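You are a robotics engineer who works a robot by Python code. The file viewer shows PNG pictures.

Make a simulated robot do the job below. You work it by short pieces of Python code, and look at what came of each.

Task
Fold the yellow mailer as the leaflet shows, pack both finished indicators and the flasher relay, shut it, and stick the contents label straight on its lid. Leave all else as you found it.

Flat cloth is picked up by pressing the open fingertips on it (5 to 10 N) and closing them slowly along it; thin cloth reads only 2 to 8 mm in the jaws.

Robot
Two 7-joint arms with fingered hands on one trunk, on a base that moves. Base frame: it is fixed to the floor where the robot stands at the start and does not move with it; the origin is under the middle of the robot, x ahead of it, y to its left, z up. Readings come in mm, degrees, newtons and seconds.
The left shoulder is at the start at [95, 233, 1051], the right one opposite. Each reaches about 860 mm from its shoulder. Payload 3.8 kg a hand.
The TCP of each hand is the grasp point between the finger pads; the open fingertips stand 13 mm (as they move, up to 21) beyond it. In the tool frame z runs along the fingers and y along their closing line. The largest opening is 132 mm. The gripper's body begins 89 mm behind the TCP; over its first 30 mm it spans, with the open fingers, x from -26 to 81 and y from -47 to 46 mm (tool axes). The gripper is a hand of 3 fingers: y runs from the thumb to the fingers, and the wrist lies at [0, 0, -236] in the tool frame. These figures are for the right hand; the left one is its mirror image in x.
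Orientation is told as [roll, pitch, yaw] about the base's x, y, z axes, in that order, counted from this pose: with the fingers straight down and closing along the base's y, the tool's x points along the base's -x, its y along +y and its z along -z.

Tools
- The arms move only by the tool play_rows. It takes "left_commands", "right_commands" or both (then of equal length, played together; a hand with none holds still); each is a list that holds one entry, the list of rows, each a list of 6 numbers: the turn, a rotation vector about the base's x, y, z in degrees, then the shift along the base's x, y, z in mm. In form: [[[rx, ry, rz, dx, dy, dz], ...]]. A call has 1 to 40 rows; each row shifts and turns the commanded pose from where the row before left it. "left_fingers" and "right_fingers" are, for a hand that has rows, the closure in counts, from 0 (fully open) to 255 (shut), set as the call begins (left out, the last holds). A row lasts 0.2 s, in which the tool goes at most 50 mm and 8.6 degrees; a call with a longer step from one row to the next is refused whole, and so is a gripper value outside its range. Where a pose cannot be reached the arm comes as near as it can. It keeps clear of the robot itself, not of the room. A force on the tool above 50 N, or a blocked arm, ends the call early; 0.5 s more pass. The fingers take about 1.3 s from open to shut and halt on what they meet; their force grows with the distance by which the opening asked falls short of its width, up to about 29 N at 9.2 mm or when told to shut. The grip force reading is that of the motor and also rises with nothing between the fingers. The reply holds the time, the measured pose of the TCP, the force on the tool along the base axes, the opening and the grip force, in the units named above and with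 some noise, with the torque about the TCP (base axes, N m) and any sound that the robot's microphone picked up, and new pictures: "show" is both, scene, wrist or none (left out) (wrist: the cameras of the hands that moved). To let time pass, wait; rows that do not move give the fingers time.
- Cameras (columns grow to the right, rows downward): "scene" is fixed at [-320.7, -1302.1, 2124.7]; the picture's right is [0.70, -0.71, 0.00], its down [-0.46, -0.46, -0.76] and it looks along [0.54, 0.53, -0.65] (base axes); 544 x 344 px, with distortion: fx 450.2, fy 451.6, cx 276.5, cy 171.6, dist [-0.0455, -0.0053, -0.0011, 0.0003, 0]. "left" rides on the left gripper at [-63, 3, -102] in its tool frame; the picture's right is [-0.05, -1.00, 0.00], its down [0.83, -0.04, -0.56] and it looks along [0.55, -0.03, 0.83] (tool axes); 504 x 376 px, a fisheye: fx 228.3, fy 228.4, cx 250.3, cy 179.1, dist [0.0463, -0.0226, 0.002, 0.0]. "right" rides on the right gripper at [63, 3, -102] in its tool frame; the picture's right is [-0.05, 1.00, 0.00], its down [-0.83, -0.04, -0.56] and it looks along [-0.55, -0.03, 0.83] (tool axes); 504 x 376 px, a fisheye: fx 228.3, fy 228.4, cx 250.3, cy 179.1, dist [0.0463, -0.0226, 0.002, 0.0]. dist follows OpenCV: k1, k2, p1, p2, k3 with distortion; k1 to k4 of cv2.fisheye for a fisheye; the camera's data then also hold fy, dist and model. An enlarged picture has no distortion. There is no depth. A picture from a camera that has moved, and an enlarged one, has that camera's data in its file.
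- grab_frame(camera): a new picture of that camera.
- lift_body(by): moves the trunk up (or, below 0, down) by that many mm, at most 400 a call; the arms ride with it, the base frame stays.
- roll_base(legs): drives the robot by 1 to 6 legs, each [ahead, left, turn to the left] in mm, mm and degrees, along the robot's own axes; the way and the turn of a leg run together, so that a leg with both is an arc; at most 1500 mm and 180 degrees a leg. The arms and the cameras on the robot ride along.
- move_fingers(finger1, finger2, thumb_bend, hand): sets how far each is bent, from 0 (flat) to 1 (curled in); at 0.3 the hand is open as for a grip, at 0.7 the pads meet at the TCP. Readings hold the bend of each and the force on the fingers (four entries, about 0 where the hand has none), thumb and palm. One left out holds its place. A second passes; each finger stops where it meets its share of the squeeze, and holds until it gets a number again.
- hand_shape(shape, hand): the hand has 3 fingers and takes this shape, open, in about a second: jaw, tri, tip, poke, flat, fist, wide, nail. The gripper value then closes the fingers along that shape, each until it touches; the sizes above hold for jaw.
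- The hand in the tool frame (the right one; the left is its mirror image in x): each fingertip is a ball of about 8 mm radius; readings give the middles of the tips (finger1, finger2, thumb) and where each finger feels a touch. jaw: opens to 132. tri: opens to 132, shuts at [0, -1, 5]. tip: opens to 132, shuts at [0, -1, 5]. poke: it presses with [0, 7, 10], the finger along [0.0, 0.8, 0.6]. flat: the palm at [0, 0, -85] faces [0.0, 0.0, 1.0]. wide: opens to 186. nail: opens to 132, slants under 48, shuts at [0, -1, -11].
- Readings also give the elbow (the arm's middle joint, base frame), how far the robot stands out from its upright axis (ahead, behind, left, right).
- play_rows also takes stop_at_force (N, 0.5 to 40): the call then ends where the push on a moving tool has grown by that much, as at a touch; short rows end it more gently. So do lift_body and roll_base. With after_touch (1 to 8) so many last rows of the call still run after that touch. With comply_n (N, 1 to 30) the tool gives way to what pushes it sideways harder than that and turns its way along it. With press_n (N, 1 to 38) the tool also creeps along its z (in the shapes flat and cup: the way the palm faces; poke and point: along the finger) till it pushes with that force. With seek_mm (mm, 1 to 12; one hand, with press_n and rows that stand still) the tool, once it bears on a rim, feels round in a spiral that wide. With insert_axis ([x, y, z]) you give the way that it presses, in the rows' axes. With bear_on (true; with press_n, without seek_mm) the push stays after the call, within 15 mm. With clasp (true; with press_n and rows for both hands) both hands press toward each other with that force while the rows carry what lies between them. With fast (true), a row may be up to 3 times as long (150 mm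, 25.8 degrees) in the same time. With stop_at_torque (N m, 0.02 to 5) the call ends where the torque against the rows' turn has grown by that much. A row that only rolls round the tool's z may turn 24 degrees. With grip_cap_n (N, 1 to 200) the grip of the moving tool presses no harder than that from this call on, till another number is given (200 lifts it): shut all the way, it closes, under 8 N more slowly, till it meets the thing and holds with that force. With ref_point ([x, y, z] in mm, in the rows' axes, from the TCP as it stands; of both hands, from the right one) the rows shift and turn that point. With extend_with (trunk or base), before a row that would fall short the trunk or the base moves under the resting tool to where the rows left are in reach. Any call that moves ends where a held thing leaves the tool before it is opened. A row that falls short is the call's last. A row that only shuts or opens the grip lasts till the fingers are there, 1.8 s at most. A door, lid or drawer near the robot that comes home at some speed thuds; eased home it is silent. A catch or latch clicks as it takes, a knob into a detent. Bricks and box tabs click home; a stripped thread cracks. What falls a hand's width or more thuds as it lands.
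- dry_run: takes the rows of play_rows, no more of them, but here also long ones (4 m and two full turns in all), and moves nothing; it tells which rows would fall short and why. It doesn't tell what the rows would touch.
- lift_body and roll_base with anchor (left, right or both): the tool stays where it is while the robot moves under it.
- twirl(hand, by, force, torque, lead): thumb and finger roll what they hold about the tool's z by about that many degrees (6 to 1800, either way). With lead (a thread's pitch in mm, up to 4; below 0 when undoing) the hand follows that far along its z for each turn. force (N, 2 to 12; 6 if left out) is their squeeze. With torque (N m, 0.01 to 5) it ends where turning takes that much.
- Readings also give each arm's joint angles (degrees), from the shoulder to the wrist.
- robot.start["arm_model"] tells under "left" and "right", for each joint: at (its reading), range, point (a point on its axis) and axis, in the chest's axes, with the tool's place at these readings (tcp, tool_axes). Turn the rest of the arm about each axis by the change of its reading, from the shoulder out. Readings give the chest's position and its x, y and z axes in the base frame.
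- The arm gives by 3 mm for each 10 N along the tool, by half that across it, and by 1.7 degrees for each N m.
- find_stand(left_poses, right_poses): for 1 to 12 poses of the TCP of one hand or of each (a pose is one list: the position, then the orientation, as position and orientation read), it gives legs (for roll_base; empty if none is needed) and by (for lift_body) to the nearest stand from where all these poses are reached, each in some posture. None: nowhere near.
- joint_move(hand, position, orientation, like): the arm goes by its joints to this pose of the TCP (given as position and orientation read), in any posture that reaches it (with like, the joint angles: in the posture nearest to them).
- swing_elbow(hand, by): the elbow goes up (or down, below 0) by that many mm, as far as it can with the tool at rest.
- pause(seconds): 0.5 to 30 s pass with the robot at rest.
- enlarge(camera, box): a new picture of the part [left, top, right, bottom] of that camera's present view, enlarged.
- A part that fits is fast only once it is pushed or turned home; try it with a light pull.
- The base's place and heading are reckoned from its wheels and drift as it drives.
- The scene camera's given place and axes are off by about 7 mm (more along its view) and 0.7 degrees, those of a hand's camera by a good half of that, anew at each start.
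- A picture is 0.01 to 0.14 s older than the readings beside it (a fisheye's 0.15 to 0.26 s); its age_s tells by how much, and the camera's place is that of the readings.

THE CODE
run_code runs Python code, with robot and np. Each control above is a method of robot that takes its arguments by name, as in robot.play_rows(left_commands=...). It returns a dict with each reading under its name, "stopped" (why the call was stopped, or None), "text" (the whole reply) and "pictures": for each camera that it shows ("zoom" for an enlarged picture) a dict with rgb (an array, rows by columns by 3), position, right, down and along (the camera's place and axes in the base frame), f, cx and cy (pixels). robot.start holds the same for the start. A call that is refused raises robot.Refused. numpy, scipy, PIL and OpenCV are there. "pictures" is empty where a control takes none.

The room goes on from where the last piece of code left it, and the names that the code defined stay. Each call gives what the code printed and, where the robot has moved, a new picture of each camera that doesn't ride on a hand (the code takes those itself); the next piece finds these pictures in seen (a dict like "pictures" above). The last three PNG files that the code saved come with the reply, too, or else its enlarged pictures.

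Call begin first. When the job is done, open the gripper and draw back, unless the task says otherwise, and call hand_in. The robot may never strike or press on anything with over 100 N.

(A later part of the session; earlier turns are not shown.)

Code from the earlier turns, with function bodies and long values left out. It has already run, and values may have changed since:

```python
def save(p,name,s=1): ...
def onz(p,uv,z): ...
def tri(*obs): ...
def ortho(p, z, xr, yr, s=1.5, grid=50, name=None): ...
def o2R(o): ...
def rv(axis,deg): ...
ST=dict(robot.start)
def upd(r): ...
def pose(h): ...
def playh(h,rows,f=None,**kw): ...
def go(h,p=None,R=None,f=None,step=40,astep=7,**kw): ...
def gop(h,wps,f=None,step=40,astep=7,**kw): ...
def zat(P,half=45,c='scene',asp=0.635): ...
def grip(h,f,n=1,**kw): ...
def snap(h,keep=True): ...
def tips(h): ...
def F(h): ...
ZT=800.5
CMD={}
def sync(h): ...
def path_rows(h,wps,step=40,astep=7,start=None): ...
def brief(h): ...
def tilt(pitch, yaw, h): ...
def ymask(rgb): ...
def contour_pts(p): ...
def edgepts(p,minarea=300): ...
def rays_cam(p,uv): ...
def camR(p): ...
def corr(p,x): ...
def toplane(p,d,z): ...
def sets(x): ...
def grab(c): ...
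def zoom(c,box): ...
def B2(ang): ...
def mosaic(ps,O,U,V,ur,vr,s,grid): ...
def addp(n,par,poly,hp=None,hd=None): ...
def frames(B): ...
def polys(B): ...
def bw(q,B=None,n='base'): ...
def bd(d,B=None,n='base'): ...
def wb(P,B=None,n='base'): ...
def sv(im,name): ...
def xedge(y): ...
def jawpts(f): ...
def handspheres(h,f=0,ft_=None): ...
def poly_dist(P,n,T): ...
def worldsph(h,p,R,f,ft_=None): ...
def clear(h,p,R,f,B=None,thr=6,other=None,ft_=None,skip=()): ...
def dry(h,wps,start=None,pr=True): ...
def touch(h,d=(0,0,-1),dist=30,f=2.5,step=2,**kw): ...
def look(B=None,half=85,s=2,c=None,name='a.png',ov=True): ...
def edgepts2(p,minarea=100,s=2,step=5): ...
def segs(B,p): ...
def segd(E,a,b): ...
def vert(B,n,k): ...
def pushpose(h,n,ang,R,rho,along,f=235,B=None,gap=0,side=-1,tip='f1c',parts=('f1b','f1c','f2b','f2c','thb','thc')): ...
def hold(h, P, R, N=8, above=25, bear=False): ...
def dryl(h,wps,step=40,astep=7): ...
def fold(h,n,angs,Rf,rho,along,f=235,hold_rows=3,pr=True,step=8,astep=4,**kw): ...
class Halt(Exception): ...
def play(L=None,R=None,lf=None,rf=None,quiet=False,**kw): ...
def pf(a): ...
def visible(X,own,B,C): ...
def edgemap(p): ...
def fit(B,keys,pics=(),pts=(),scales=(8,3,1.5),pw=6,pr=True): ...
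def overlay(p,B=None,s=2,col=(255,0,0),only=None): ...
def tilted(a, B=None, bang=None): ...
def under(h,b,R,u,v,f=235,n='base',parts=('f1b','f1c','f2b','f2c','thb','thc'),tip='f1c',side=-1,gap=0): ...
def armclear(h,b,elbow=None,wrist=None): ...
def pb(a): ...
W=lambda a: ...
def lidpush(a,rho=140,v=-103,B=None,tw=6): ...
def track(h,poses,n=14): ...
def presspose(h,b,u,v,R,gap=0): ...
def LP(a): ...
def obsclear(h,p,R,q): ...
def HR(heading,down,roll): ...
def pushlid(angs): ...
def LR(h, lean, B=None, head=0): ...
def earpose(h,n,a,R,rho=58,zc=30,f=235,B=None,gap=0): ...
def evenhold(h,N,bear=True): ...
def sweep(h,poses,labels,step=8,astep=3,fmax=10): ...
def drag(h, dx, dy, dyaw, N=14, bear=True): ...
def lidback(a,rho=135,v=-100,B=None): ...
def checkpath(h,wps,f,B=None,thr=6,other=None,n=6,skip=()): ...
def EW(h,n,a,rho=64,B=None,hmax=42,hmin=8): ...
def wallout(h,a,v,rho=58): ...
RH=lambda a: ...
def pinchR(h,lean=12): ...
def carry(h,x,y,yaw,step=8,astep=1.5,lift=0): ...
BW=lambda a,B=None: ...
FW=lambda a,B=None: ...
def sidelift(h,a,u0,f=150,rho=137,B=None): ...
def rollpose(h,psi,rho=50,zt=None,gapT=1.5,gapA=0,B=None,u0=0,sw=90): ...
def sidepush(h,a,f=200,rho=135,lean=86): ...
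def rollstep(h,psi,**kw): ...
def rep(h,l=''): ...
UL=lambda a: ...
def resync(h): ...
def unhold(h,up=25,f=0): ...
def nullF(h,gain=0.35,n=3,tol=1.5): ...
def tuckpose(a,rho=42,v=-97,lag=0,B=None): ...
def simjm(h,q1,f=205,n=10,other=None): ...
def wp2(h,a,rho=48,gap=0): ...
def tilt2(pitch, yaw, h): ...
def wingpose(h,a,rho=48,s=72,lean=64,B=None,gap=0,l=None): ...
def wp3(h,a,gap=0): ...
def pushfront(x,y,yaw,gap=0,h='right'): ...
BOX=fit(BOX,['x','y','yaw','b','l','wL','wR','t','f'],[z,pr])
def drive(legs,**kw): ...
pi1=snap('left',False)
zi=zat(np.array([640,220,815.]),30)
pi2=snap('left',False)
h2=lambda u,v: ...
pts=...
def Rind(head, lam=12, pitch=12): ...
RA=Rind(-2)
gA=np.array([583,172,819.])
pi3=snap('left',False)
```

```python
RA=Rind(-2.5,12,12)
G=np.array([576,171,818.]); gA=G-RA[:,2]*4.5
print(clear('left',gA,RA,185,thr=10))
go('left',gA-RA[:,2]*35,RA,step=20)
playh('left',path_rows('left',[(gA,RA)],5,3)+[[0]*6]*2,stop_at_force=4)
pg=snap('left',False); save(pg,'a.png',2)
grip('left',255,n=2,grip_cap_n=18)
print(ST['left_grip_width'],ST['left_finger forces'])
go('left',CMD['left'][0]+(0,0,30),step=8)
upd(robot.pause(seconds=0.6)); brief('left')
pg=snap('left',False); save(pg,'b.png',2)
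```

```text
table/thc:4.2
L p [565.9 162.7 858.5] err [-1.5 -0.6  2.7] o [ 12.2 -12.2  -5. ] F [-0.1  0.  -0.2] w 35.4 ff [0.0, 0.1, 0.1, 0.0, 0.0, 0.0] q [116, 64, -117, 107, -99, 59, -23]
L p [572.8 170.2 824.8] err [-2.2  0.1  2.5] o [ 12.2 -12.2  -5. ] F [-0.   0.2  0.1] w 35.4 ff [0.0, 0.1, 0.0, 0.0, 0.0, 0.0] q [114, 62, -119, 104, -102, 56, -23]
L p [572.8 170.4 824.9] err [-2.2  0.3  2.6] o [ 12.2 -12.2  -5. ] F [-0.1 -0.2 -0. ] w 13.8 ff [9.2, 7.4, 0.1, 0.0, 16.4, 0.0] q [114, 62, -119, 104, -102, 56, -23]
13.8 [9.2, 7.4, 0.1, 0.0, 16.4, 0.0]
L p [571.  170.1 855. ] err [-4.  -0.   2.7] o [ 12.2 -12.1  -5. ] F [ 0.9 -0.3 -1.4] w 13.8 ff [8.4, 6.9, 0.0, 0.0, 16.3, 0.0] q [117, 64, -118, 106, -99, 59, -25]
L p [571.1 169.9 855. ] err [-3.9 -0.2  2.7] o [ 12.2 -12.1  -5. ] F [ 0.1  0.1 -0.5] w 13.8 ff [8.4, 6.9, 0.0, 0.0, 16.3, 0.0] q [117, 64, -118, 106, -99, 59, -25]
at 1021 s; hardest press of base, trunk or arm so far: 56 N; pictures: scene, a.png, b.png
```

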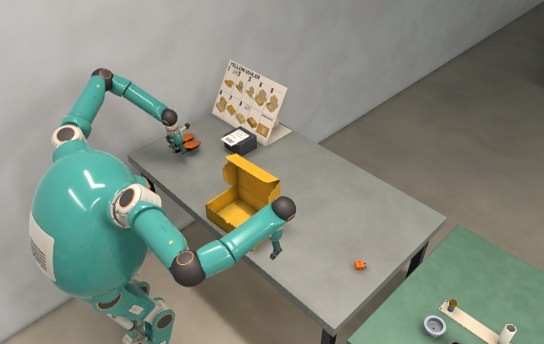

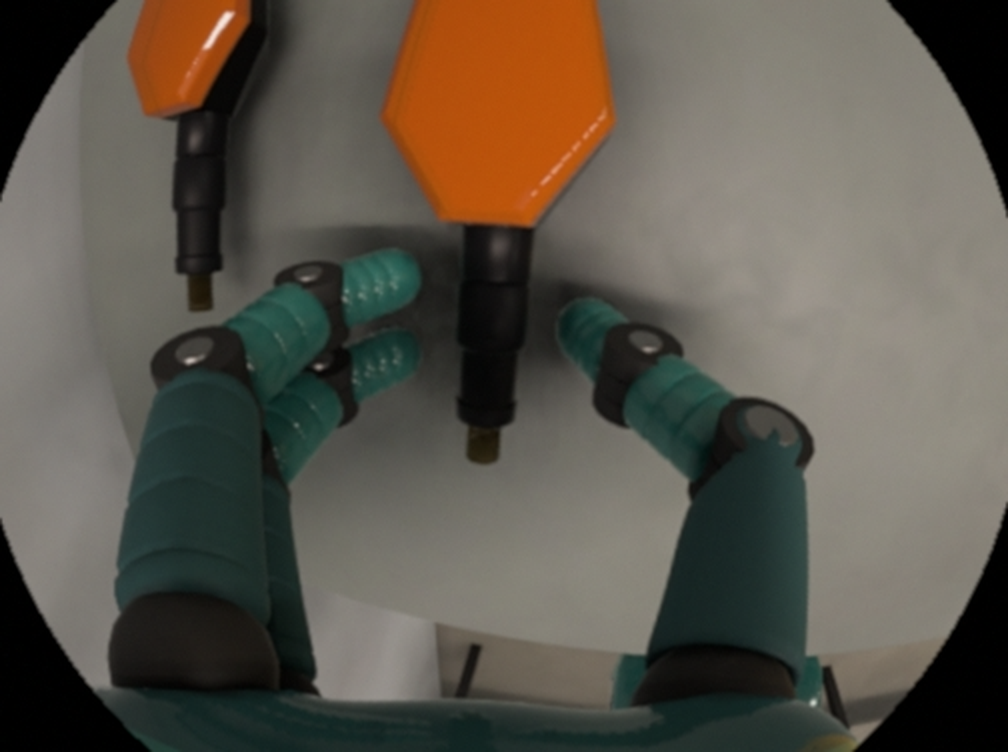

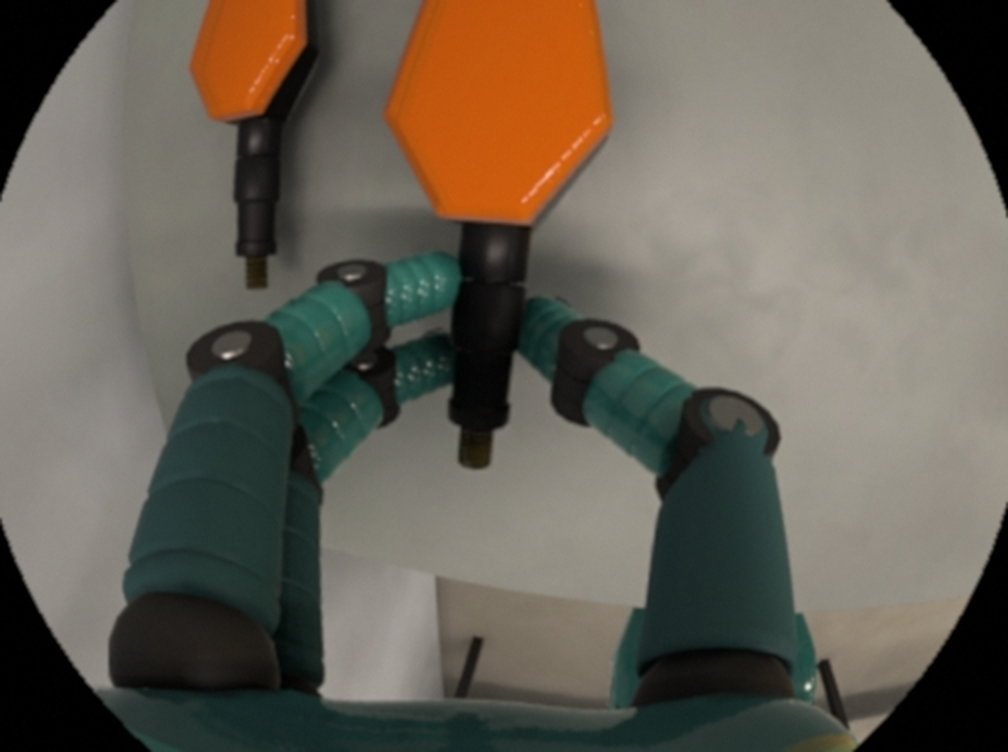

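```python
resync('left')
RP=Rind(BOX['yaw']-90,20,12)
pP=bw((36,17,0)); pP[2]=823.5; pP=pP-RP[:,2]*4.5; print(pP)
w=[(np.array([565,165,960.]),RA),(bw((-40,300,180)),Rind(-50)),(bw((-55,150,160)),Rind(BOX['yaw']-90,15)),(bw((-45,17,140)),RP)]
checkpath('left',w+[(pP+(-25,0,70),RP),(pP+(-8,0,35),RP),(pP,RP)],228,thr=9)
if dry('left',w+[(pP+(-25,0,70),RP),(pP,RP)]):
    gop('left',w,step=30,astep=6)
    pg=snap('left',False); z=zat(bw((20,0,100)),70)
    B2=fit(BOX,['x','y','yaw'],[pg]); B3=fit(BOX,['x','y','yaw'],[z])
    sv(overlay(pg,B2,2),'b.png'); sv(overlay(z,B3,2),'a.png')
```

```text
[ 530.1 -326.5  827.6]
  near 6 1.0 b/f2a:8.8 l/f2a:8.9
every row is in reach
L p [ 449.5 -329.9  940.3] err [-1.1 -0.6 -1.7] o [ 20.3 -11.6 -92.9] F [ 0.4 -0.4 -0.4] w 13.6 ff [9.1, 6.1, 0.0, 0.0, 16.0, 0.0] q [132, 8, -96, 86, -91, 59, -72]
{'x': 498.3, 'y': -342.1, 'yaw': 1.1} median res 1.27, inliers 0.58
{'x': 495.8, 'y': -344.7, 'yaw': 1.5} median res 0.58, inliers 0.75
at 1028 s; hardest press of base, trunk or arm so far: 56 N; pictures: scene, b.png, a.png
```

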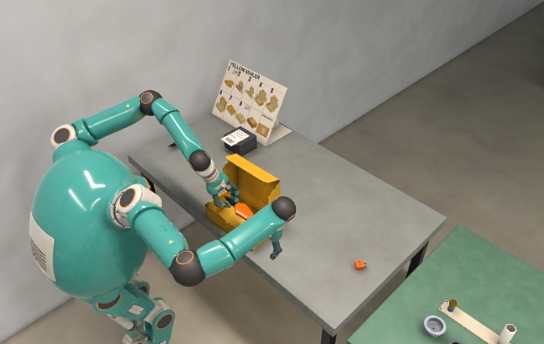

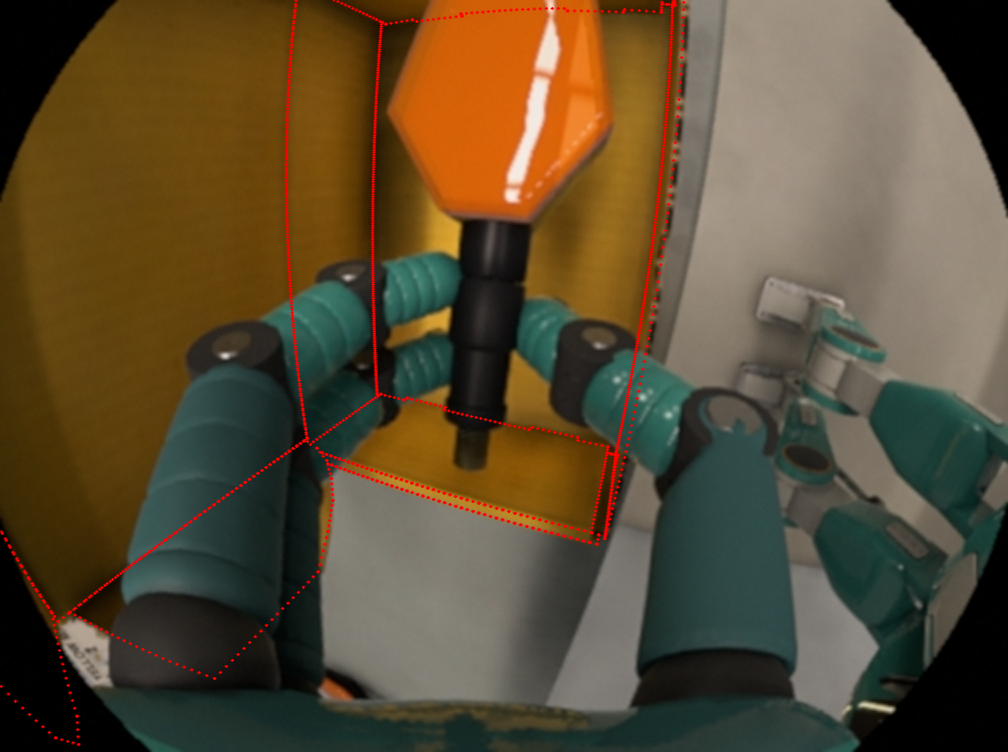

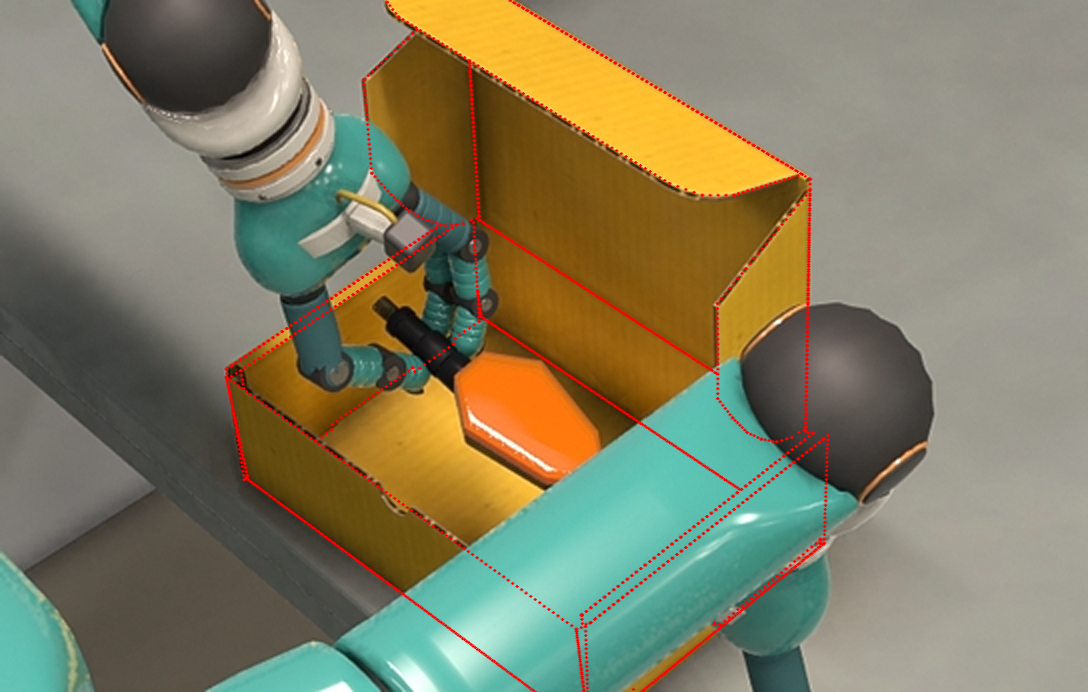

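```python
BOX.update(x=497.5,y=-343,yaw=1.3)
def place(h,pP,RP,app,f,down=10):
    gop(h,[(pP+a,RP) for a in app]+[(pP+(0,0,8),RP)],step=15,astep=4)
    touch(h,dist=8+down,f=2,step=1.5)
    print('rest z',pose(h)[0][2]-pP[2],F(h))
    try: grip(h,f,n=3)
    except Halt as e: print(e)
    sync(h)
pP=bw((36,18,0)); pP[2]=823.5; pP=pP-RP[:,2]*4.5
place('left',pP,RP,[(-25,0,70),(-8,0,35)],200)
pg=snap('left',False); save(pg,'b.png',2)
```

```text
L p [ 531.8 -320.8  835.8] err [0.2 2.5 0.2] o [ 20.4 -11.5 -92.9] F [ 0.1 -0.8 -0.1] w 13.5 ff [9.6, 6.3, 0.1, 0.0, 16.0, 0.1] q [117, 3, -103, 68, -95, 51, -84]
touch: stopped in row 7 (left hand): 
L p [ 532.  -323.4  827.6] err [0. 0. 0.] o [ 20.5 -11.3 -92.8] F [-0.2 -0.1  0.9] w 13.5 ff [11.1, 6.5, 0.0, 0.0, 15.8, 0.1] q [117, 2, -103, 67, -96, 51, -84]
rest z -0.03621137102049943 [-0.2 -0.1  0.9]
L p [ 532.1 -323.5  827.5] err [ 0.1 -0.1 -0.1] o [ 20.4 -11.2 -92.8] F [0.1 0.1 0.3] w 29.1 ff [0.1, 0.0, 0.0, 0.0, 0.0, 0.0] q [117, 2, -103, 66, -96, 51, -84]
at 1034 s; hardest press of base, trunk or arm so far: 56 N; pictures: scene, b.png
```

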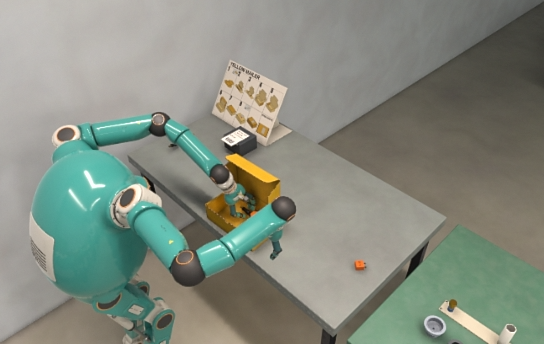

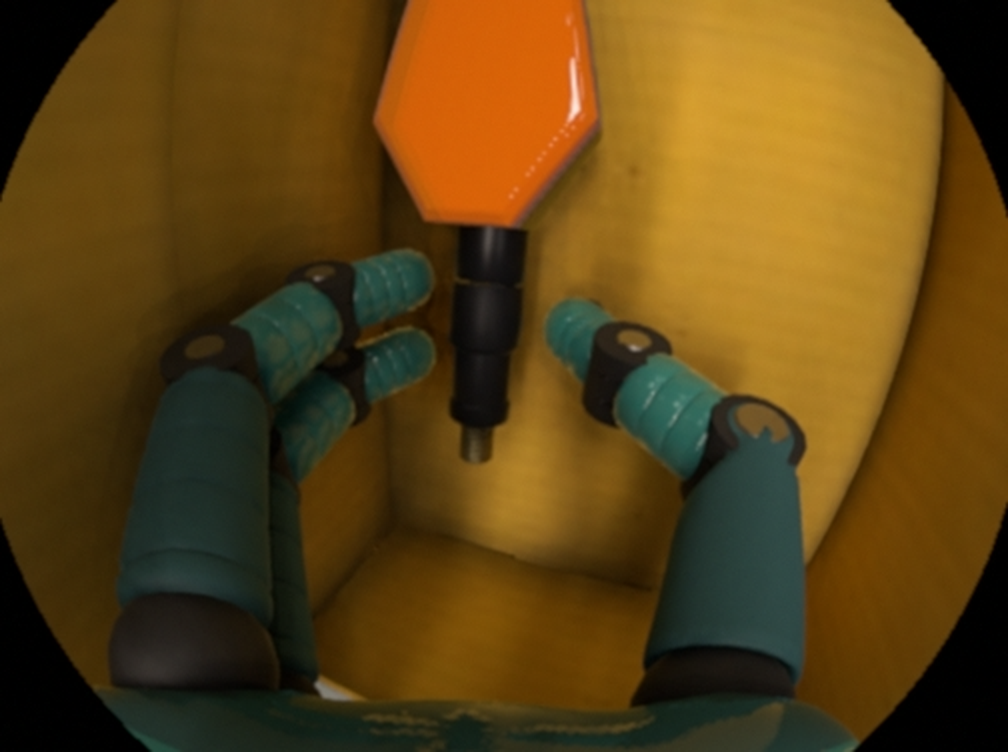

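```python
p,R=CMD['left']
gop('left',[(p-R[:,2]*35,R),(p+(-25,0,70),R),(bw((-45,30,140)),R)],step=15)
pg=snap('left',False); save(pg,'c.png',2)
RB=Rind(-3,12,12); G=np.array([616,267,818.]); gB=G-RB[:,2]*4.5
gop('left',[(bw((-55,150,160)),Rind(BOX['yaw']-90,15)),(bw((-20,300,160)),Rind(-50)),(np.array([580,150,930.]),RB)],f=185)
print(ST['left_elbow'])
if ST['left_elbow'][1]<350:
    go('left',gB-RB[:,2]*80,RB,step=20); print(ST['left_elbow'])
    upd(robot.pause(seconds=0.6))
    pi4=snap('left',False); save(pi4,'b.png',2)
    ortho(pi4,ZT+20,(540,740),(170,370),s=4,grid=20,name='a.png')
```

```text
L p [ 450.1 -313.1  942.7] err [-1.7  0.9  0.7] o [ 20.4 -11.2 -92.8] F [ 0.6  0.2 -0.4] w 29.1 ff [0.0, 0.0, 0.1, 0.0, 0.0, 0.0] q [131, 11, -95, 90, -92, 60, -70]
L p [579.  152.  930.6] err [-1.   2.   0.6] o [ 12.2 -11.7  -5.7] F [-0.7  0.   0.4] w 36.7 ff [0.1, 0.0, 0.0, 0.1, 0.0, 0.0] q [125, 66, -115, 106, -90, 66, -31]
[348.8, 310.1, 1282.9]
L p [597.3 252.3 898.3] err [-0.3  1.5 -0.5] o [ 12.2 -11.7  -5.8] F [-0.2 -0.1  0.2] w 36.7 ff [0.0, 0.1, 0.1, 0.1, 0.0, 0.0] q [118, 75, -116, 100, -92, 61, -45]
[324.1, 359.2, 1254.2]
at 1044 s; hardest press of base, trunk or arm so far: 56 N; pictures: scene, c.png, b.png, a.png
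```

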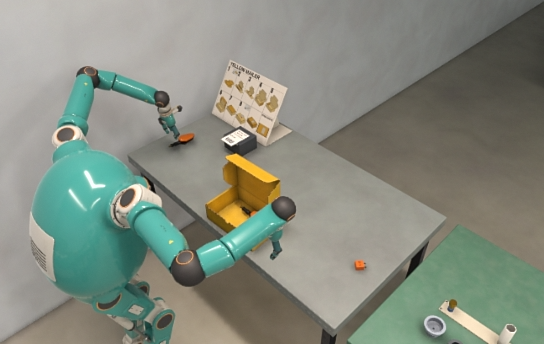

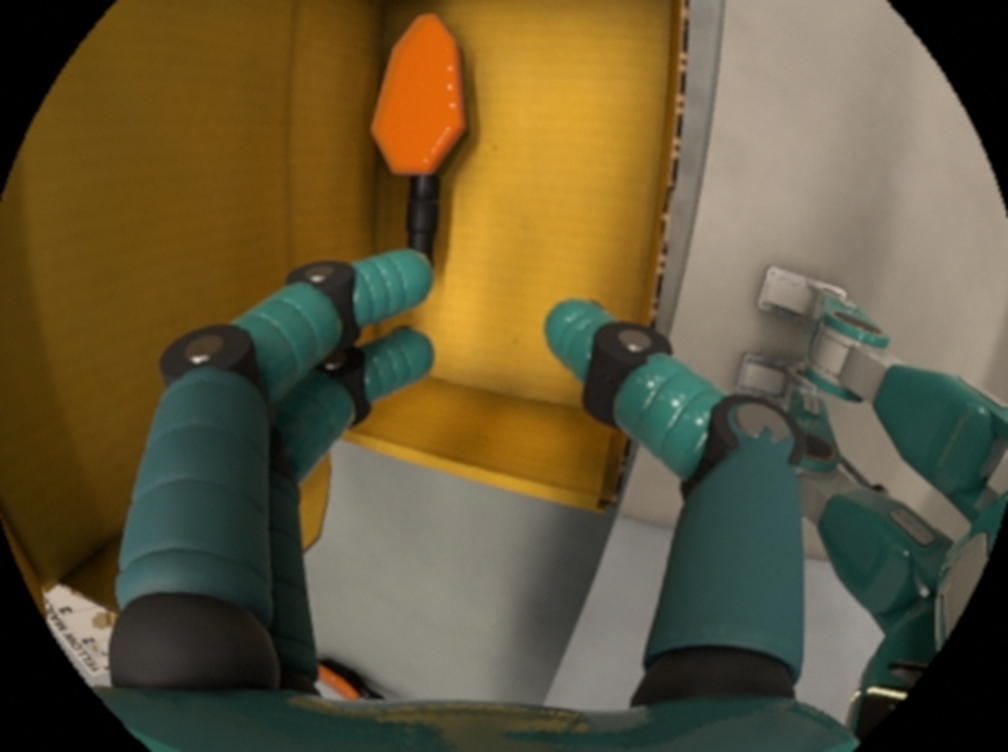

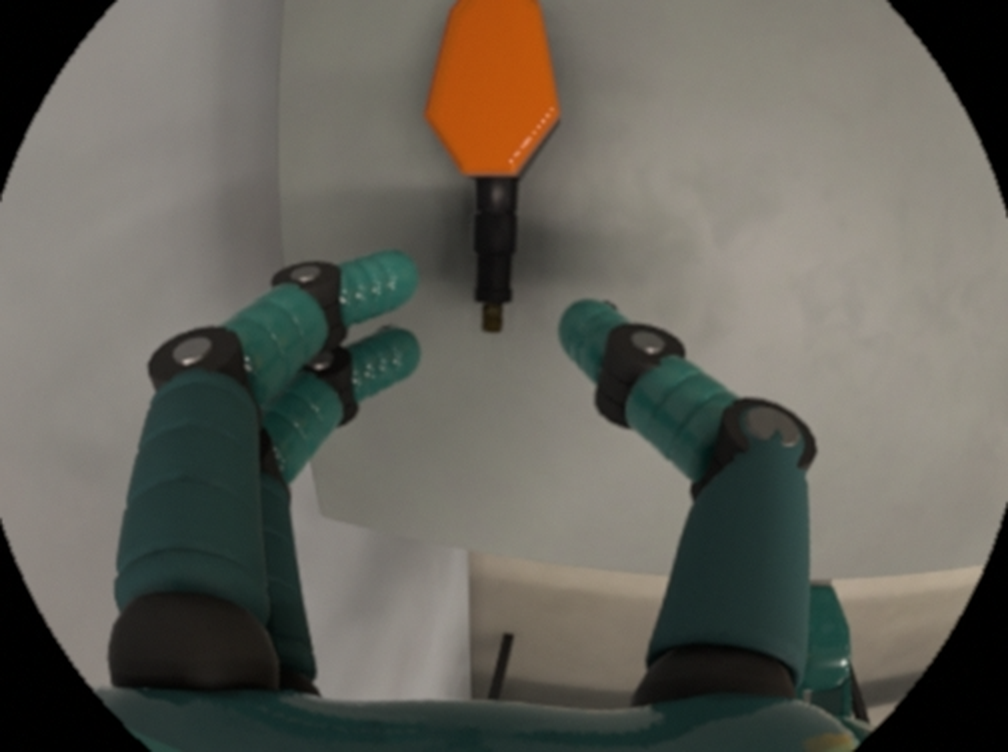

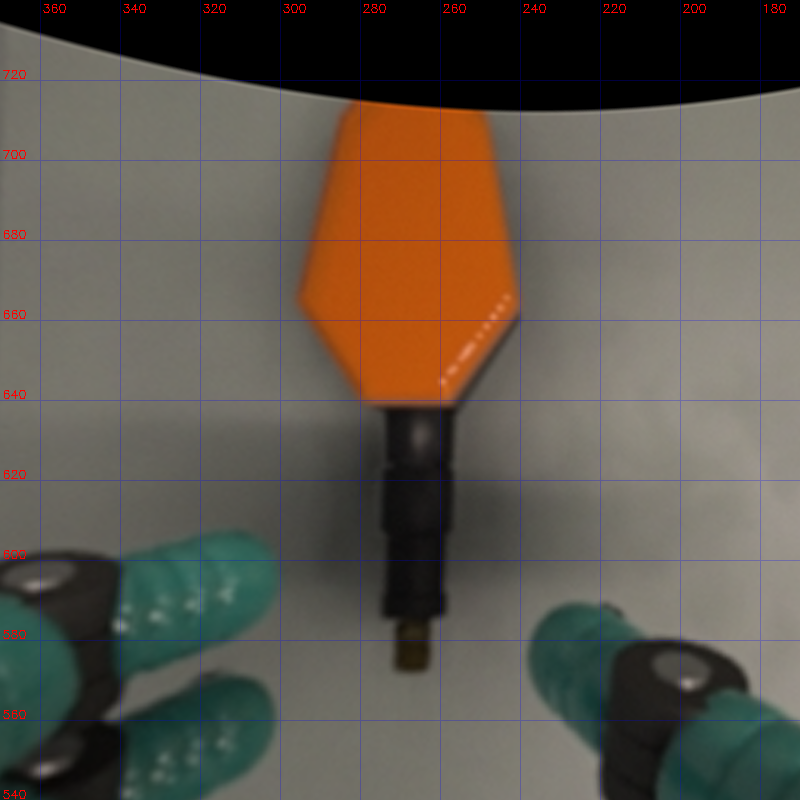

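```python
Tb=frames(BOX)['base']
for k,uv in (('tip',(428,14)),('l',(372,128)),('r',(466,126))):
    print(k,(Tb[0].T@(onz(pg,h2(*uv),829)-Tb[1])).round(1))
RB=Rind(-2,8,12); G=np.array([613,265.8,820.]); gB=G-RB[:,2]*4.5
go('left',gB-RB[:,2]*35,RB,step=20)
playh('left',path_rows('left',[(gB,RB)],5,3)+[[0]*6]*2,stop_at_force=4)
grip('left',255,n=2,grip_cap_n=18)
print(ST['left_grip_width'],ST['left_finger forces'],ST['left_elbow'])
go('left',CMD['left'][0]+(0,0,30),step=8)
pg2=snap('left',False); save(pg2,'b.png',2); brief('left')
```

```text
tip [ 38.5 -97.2  27. ]
l [ 69.6 -35.   27. ]
r [ 12.8 -34.4  27. ]
L p [603.2 260.9 858.9] err [-1.4  0.2  0.6] o [  8.4 -11.9  -3.8] F [-0.4  0.4  0.3] w 36.7 ff [0.0, 0.0, 0.1, 0.1, 0.1, 0.0] q [112, 74, -115, 96, -91, 55, -47]
L p [611.9 264.1 825.3] err [-0.1 -1.1  0.9] o [  8.4 -11.9  -3.8] F [-0.2 -0.1  0.1] w 36.7 ff [0.0, 0.0, 0.1, 0.0, 0.0, 0.0] q [108, 71, -116, 92, -92, 50, -47]
L p [611.9 264.4 825.5] err [-0.1 -0.8  1.1] o [  8.4 -11.9  -3.7] F [-0.   0.1 -0.1] w 13.0 ff [9.0, 6.7, 0.0, 0.1, 15.2, 0.1] q [108, 71, -116, 92, -92, 50, -47]
13.0 [9.0, 6.7, 0.0, 0.1, 15.2, 0.1] [338.7, 354.1, 1219.6]
L p [611.1 264.8 855.4] err [-0.9 -0.4  1. ] o [  8.4 -11.8  -3.8] F [-0.9  0.4 -0.8] w 13.5 ff [8.6, 7.3, 0.0, 0.1, 16.6, 0.1] q [111, 73, -115, 93, -90, 54, -48]
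L p [611.2 265.1 855.2] err [-0.8 -0.1  0.8] o [  8.4 -11.8  -3.8] F [ 0.5 -0.  -0.7] w 13.5 ff [8.6, 7.2, 0.0, 0.0, 16.6, 0.1] q [111, 73, -115, 93, -90, 54, -48]
at 1050 s; hardest press of base, trunk or arm so far: 56 N; pictures: scene, b.png
```

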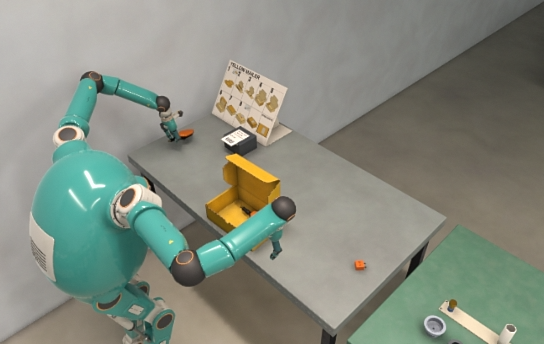

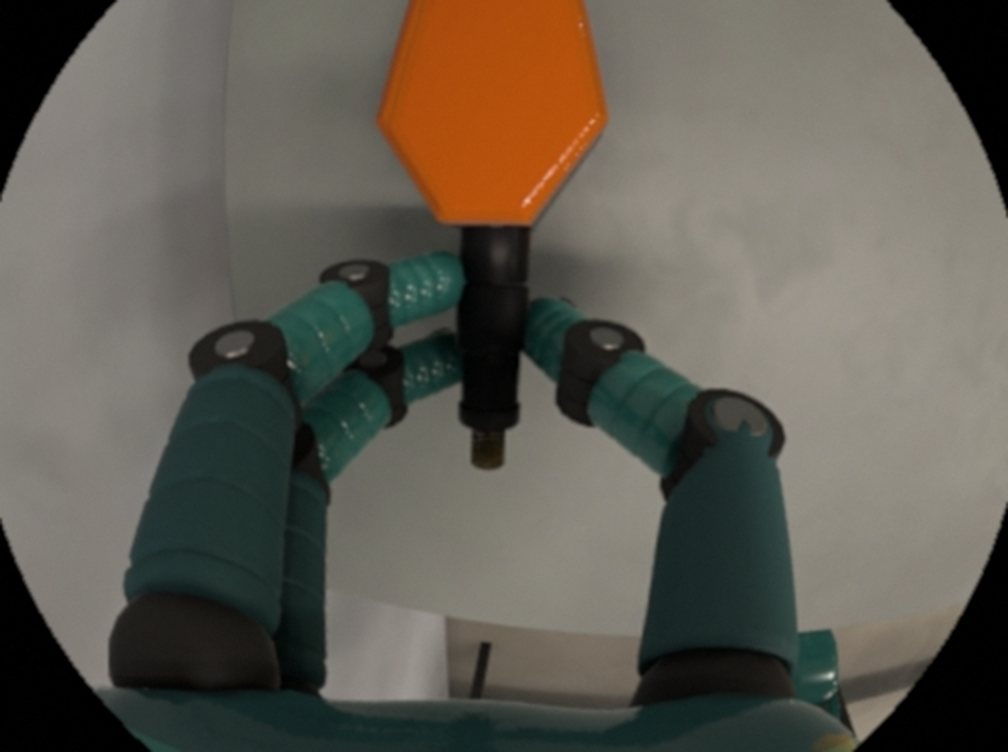

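```python
RP=Rind(BOX['yaw']-94,5,12)
pP=bw((-17,19,0)); pP[2]=823.5; pP=pP-RP[:,2]*4.5
w=[(np.array([600,250,930.]),RB),(bw((-20,330,170)),Rind(-50,8)),(bw((-55,150,160)),Rind(BOX['yaw']-90,8)),(bw((-35,19,135)),RP)]
checkpath('left',w+[(pP+(-3,0,70),RP),(pP,RP)],228,thr=8)
print(clear('left',pP,RP,203,thr=10))
if dry('left',w+[(pP+(-3,0,70),RP),(pP,RP)]):
    gop('left',w,step=30,astep=6)
    go('left',pP+(-3,0,60),RP,step=15)
    pg=snap('left',False)
    B2=fit(BOX,['x','y','yaw'],[pg]); sv(overlay(pg,B2,2),'b.png'); print(F('left'))
```

```text
near 5 0.67 t/wrist:6.2
  near 5 0.83 t/wrist:4.4
  near 5 1.0 t/wrist:5.3
f/tha:5.5 f/thb:6.5 t/wrist:5.3
every row is in reach
L p [ 461.6 -325.6  937. ] err [-0.5 -0.8 -0. ] o [  5.1 -12.  -93.7] F [-0.1  0.5 -0.8] w 13.1 ff [8.7, 6.7, 0.1, 0.0, 16.2, 0.1] q [124, 9, -91, 73, -75, 63, -96]
L p [ 475.5 -325.5  888.9] err [-1.2 -2.1  1. ] o [  5.  -12.3 -93.8] F [-0.7  0.   0.3] w 13.1 ff [8.7, 6.7, 0.0, 0.0, 16.0, 0.0] q [118, 7, -93, 69, -78, 60, -98]
{'x': 495.7, 'y': -343.7, 'yaw': 1.3} median res 1.23, inliers 0.55
[ 0.4  0.2 -0.5]
at 1057 s; hardest press of base, trunk or arm so far: 56 N; pictures: scene, b.png
```

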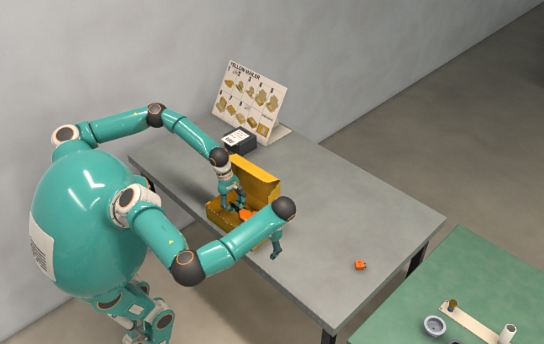

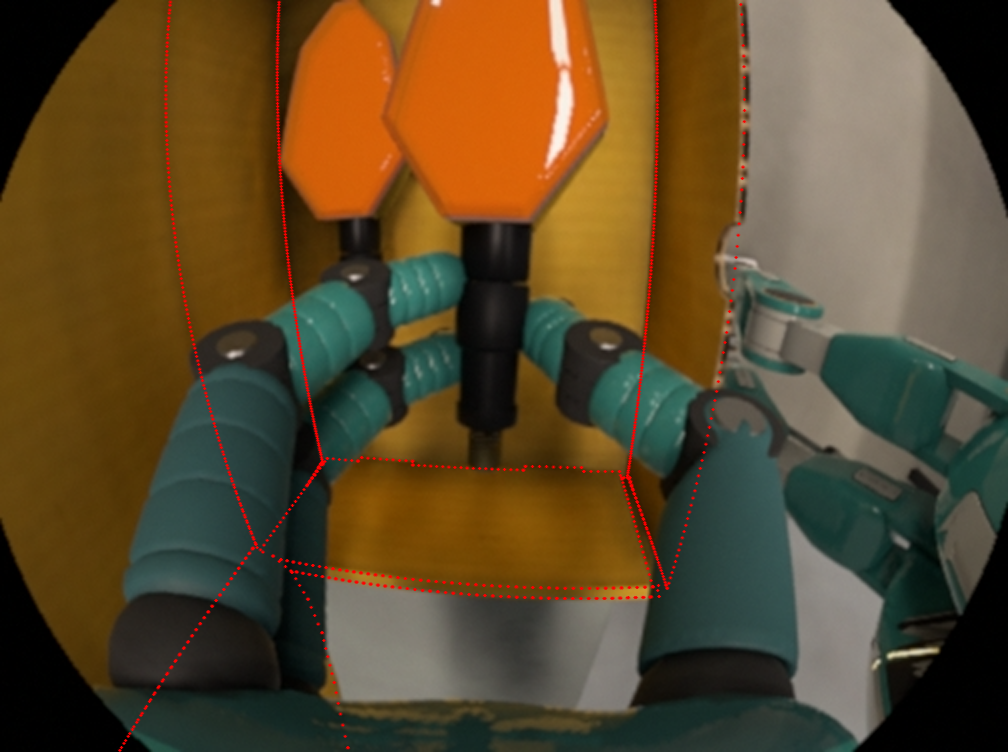

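```python
place('left',pP,RP,[(-1,0,35)],203)
p,R=CMD['left']
gop('left',[(p-R[:,2]*35,R),(p+(-4,10,75),R),(bw((-40,30,140)),R)],step=15)
pg=snap('left',False); B2=fit(BOX,['x','y','yaw','l','t'],[pg]); sv(overlay(pg,B2,2),'b.png')
```

```text
L p [ 478.1 -324.2  837.1] err [-1.6 -0.8  1.2] o [  5.1 -12.3 -93.8] F [ 1.2 -0.6 -1. ] w 13.1 ff [9.0, 6.4, 0.0, 0.1, 16.2, 0.0] q [114, 4, -96, 66, -81, 56, -98]
touch: stopped in row 8 (left hand): 
L p [ 478.6 -325.5  828.8] err [0. 0. 0.] o [  5.1 -12.4 -93.7] F [-0.2  1.1  0.7] w 13.4 ff [11.9, 6.8, 0.1, 0.0, 17.4, 0.0] q [113, 4, -97, 66, -81, 56, -98]
rest z 0.9150854578901999 [-0.2  1.1  0.7]
L p [ 478.5 -325.5  828.6] err [-0.1  0.  -0.2] o [  5.1 -12.2 -93.7] F [-0.1 -0.1  0.3] w 26.8 ff [0.0, 0.1, 0.1, 0.1, 0.1, 0.1] q [113, 3, -97, 66, -81, 56, -98]
L p [ 456.5 -312.9  941.9] err [-0.3  1.  -0.1] o [  5.1 -12.2 -93.7] F [ 0.2  0.2 -0.2] w 26.8 ff [0.0, 0.1, 0.0, 0.0, 0.0, 0.0] q [123, 12, -90, 78, -77, 63, -93]
{'x': 498.8, 'y': -309.3, 'yaw': 0.7, 'l': -3.0, 't': 70.5} median res 7.04, inliers 0.36
at 1065 s; hardest press of base, trunk or arm so far: 56 N; pictures: scene, b.png
```

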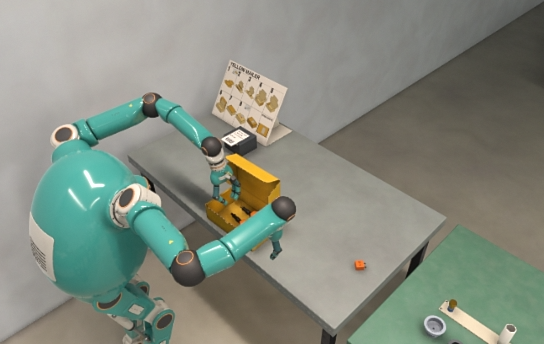

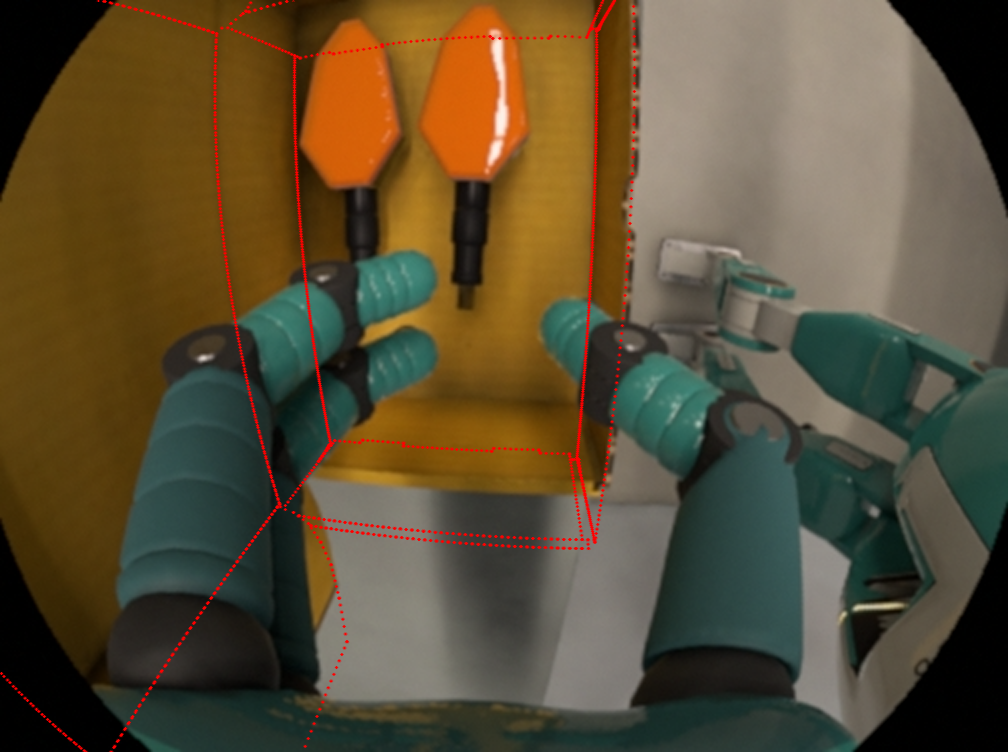

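```python
w=[(bw((-60,170,180)),Rind(-80,8)),(np.array([450,20,1010.]),Rind(-20,0)),(np.array([440,170,1010.]),tilt(10,0,'left'))]
if dry('left',w): gop('left',w,f=100)
print(ST['left_elbow'])
drive([[0,-250,0]])
upd(robot.pause(seconds=1.5)); sync('left'); sync('right')
zr=zat(np.array([636,-815,815.]),22); save(zr,'a.png',2)
Rr=tilt2(0,0,'right')
w=[(np.array([560,-800,960.]),LR('right',0,head=30))]
dry('right',w); print(ST['right_joint angles'])
```

```text
every row is in reach
L p [ 438.   171.2 1008.6] err [-2.   1.2 -1.4] o [ 0.  -9.9 -0.1] F [-0.5  0.7 -0.5] w 79.2 ff [0.1, 0.0, 0.1, 0.1, 0.0, 0.0] q [131, 94, -106, 132, -80, 74, -28]
[223.9, 407.9, 1291.9]
base [41.7, -352.6, -0.5] None
L p [ 433.8  -81.4 1008.7] err [0. 0. 0.] o [ 0.  -9.9  0. ] F [0.8 0.1 0.1] w 79.2 ff [0.0, 0.1, 0.0, 0.1, 0.0, 0.0] q [131, 94, -106, 132, -80, 74, -28]
R p [ 332.7 -854.9 1022. ] err [0. 0. 0.] o [24.9 -0.5  1.4] F [-1.   0.6  0.3] w 105.3 ff [0.1, 0.0, 0.0, 0.1, 0.0, 0.1] q [139, 129, -118, 99, -60, 98, 87]
elbows [223.2, 158.8, 1290.5] [42.0, -900.9, 1199.1]
every row is in reach
[139.3, 129.4, -118.4, 99.1, -59.8, 98.1, 87.2]
at 1073 s; hardest press of base, trunk or arm so far: 56 N; pictures: scene, a.png
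```

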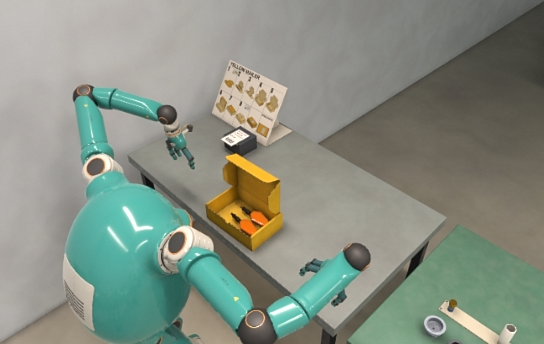

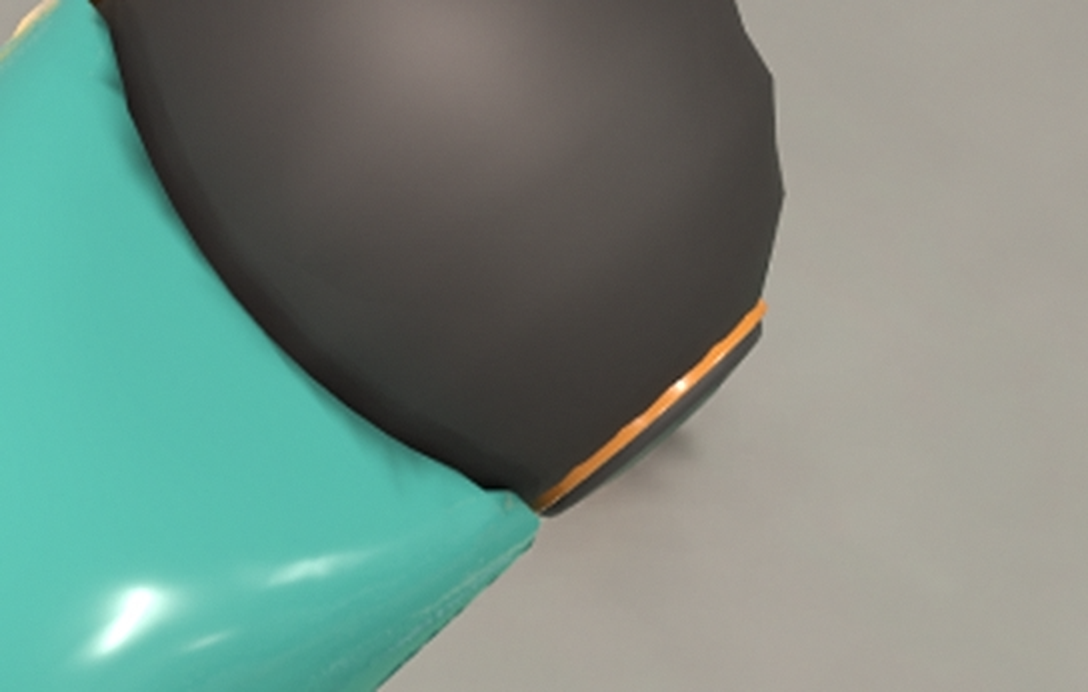

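```python
w=[(np.array([450,-780,980.]),o2R([0,0,80])),(np.array([590,-790,930.]),tilt(12,0,'right'))]
if dry('right',w):
    gop('right',w,f=130)
    upd(robot.pause(seconds=0.6))
    pr1=snap('right',False); save(pr1,'b.png',2)
    ortho(pr1,ZT+25,(560,720),(-895,-735),s=5,grid=20,name='a.png')
    zr=zat(np.array([636,-815,815.]),22); save(zr,'c.png',2)
```

```text
every row is in reach
R p [ 588.8 -791.2  929.9] err [-1.2 -1.2 -0.1] o [  -0.1   12.2 -179.7] F [ 0.4  0.9 -0.8] w 64.7 ff [0.0, 0.0, 0.1, 0.0, 0.1, 0.1] q [116, 85, -116, 87, -73, 57, -72]
at 1080 s; hardest press of base, trunk or arm so far: 56 N; pictures: scene, b.png, a.png, c.png
```

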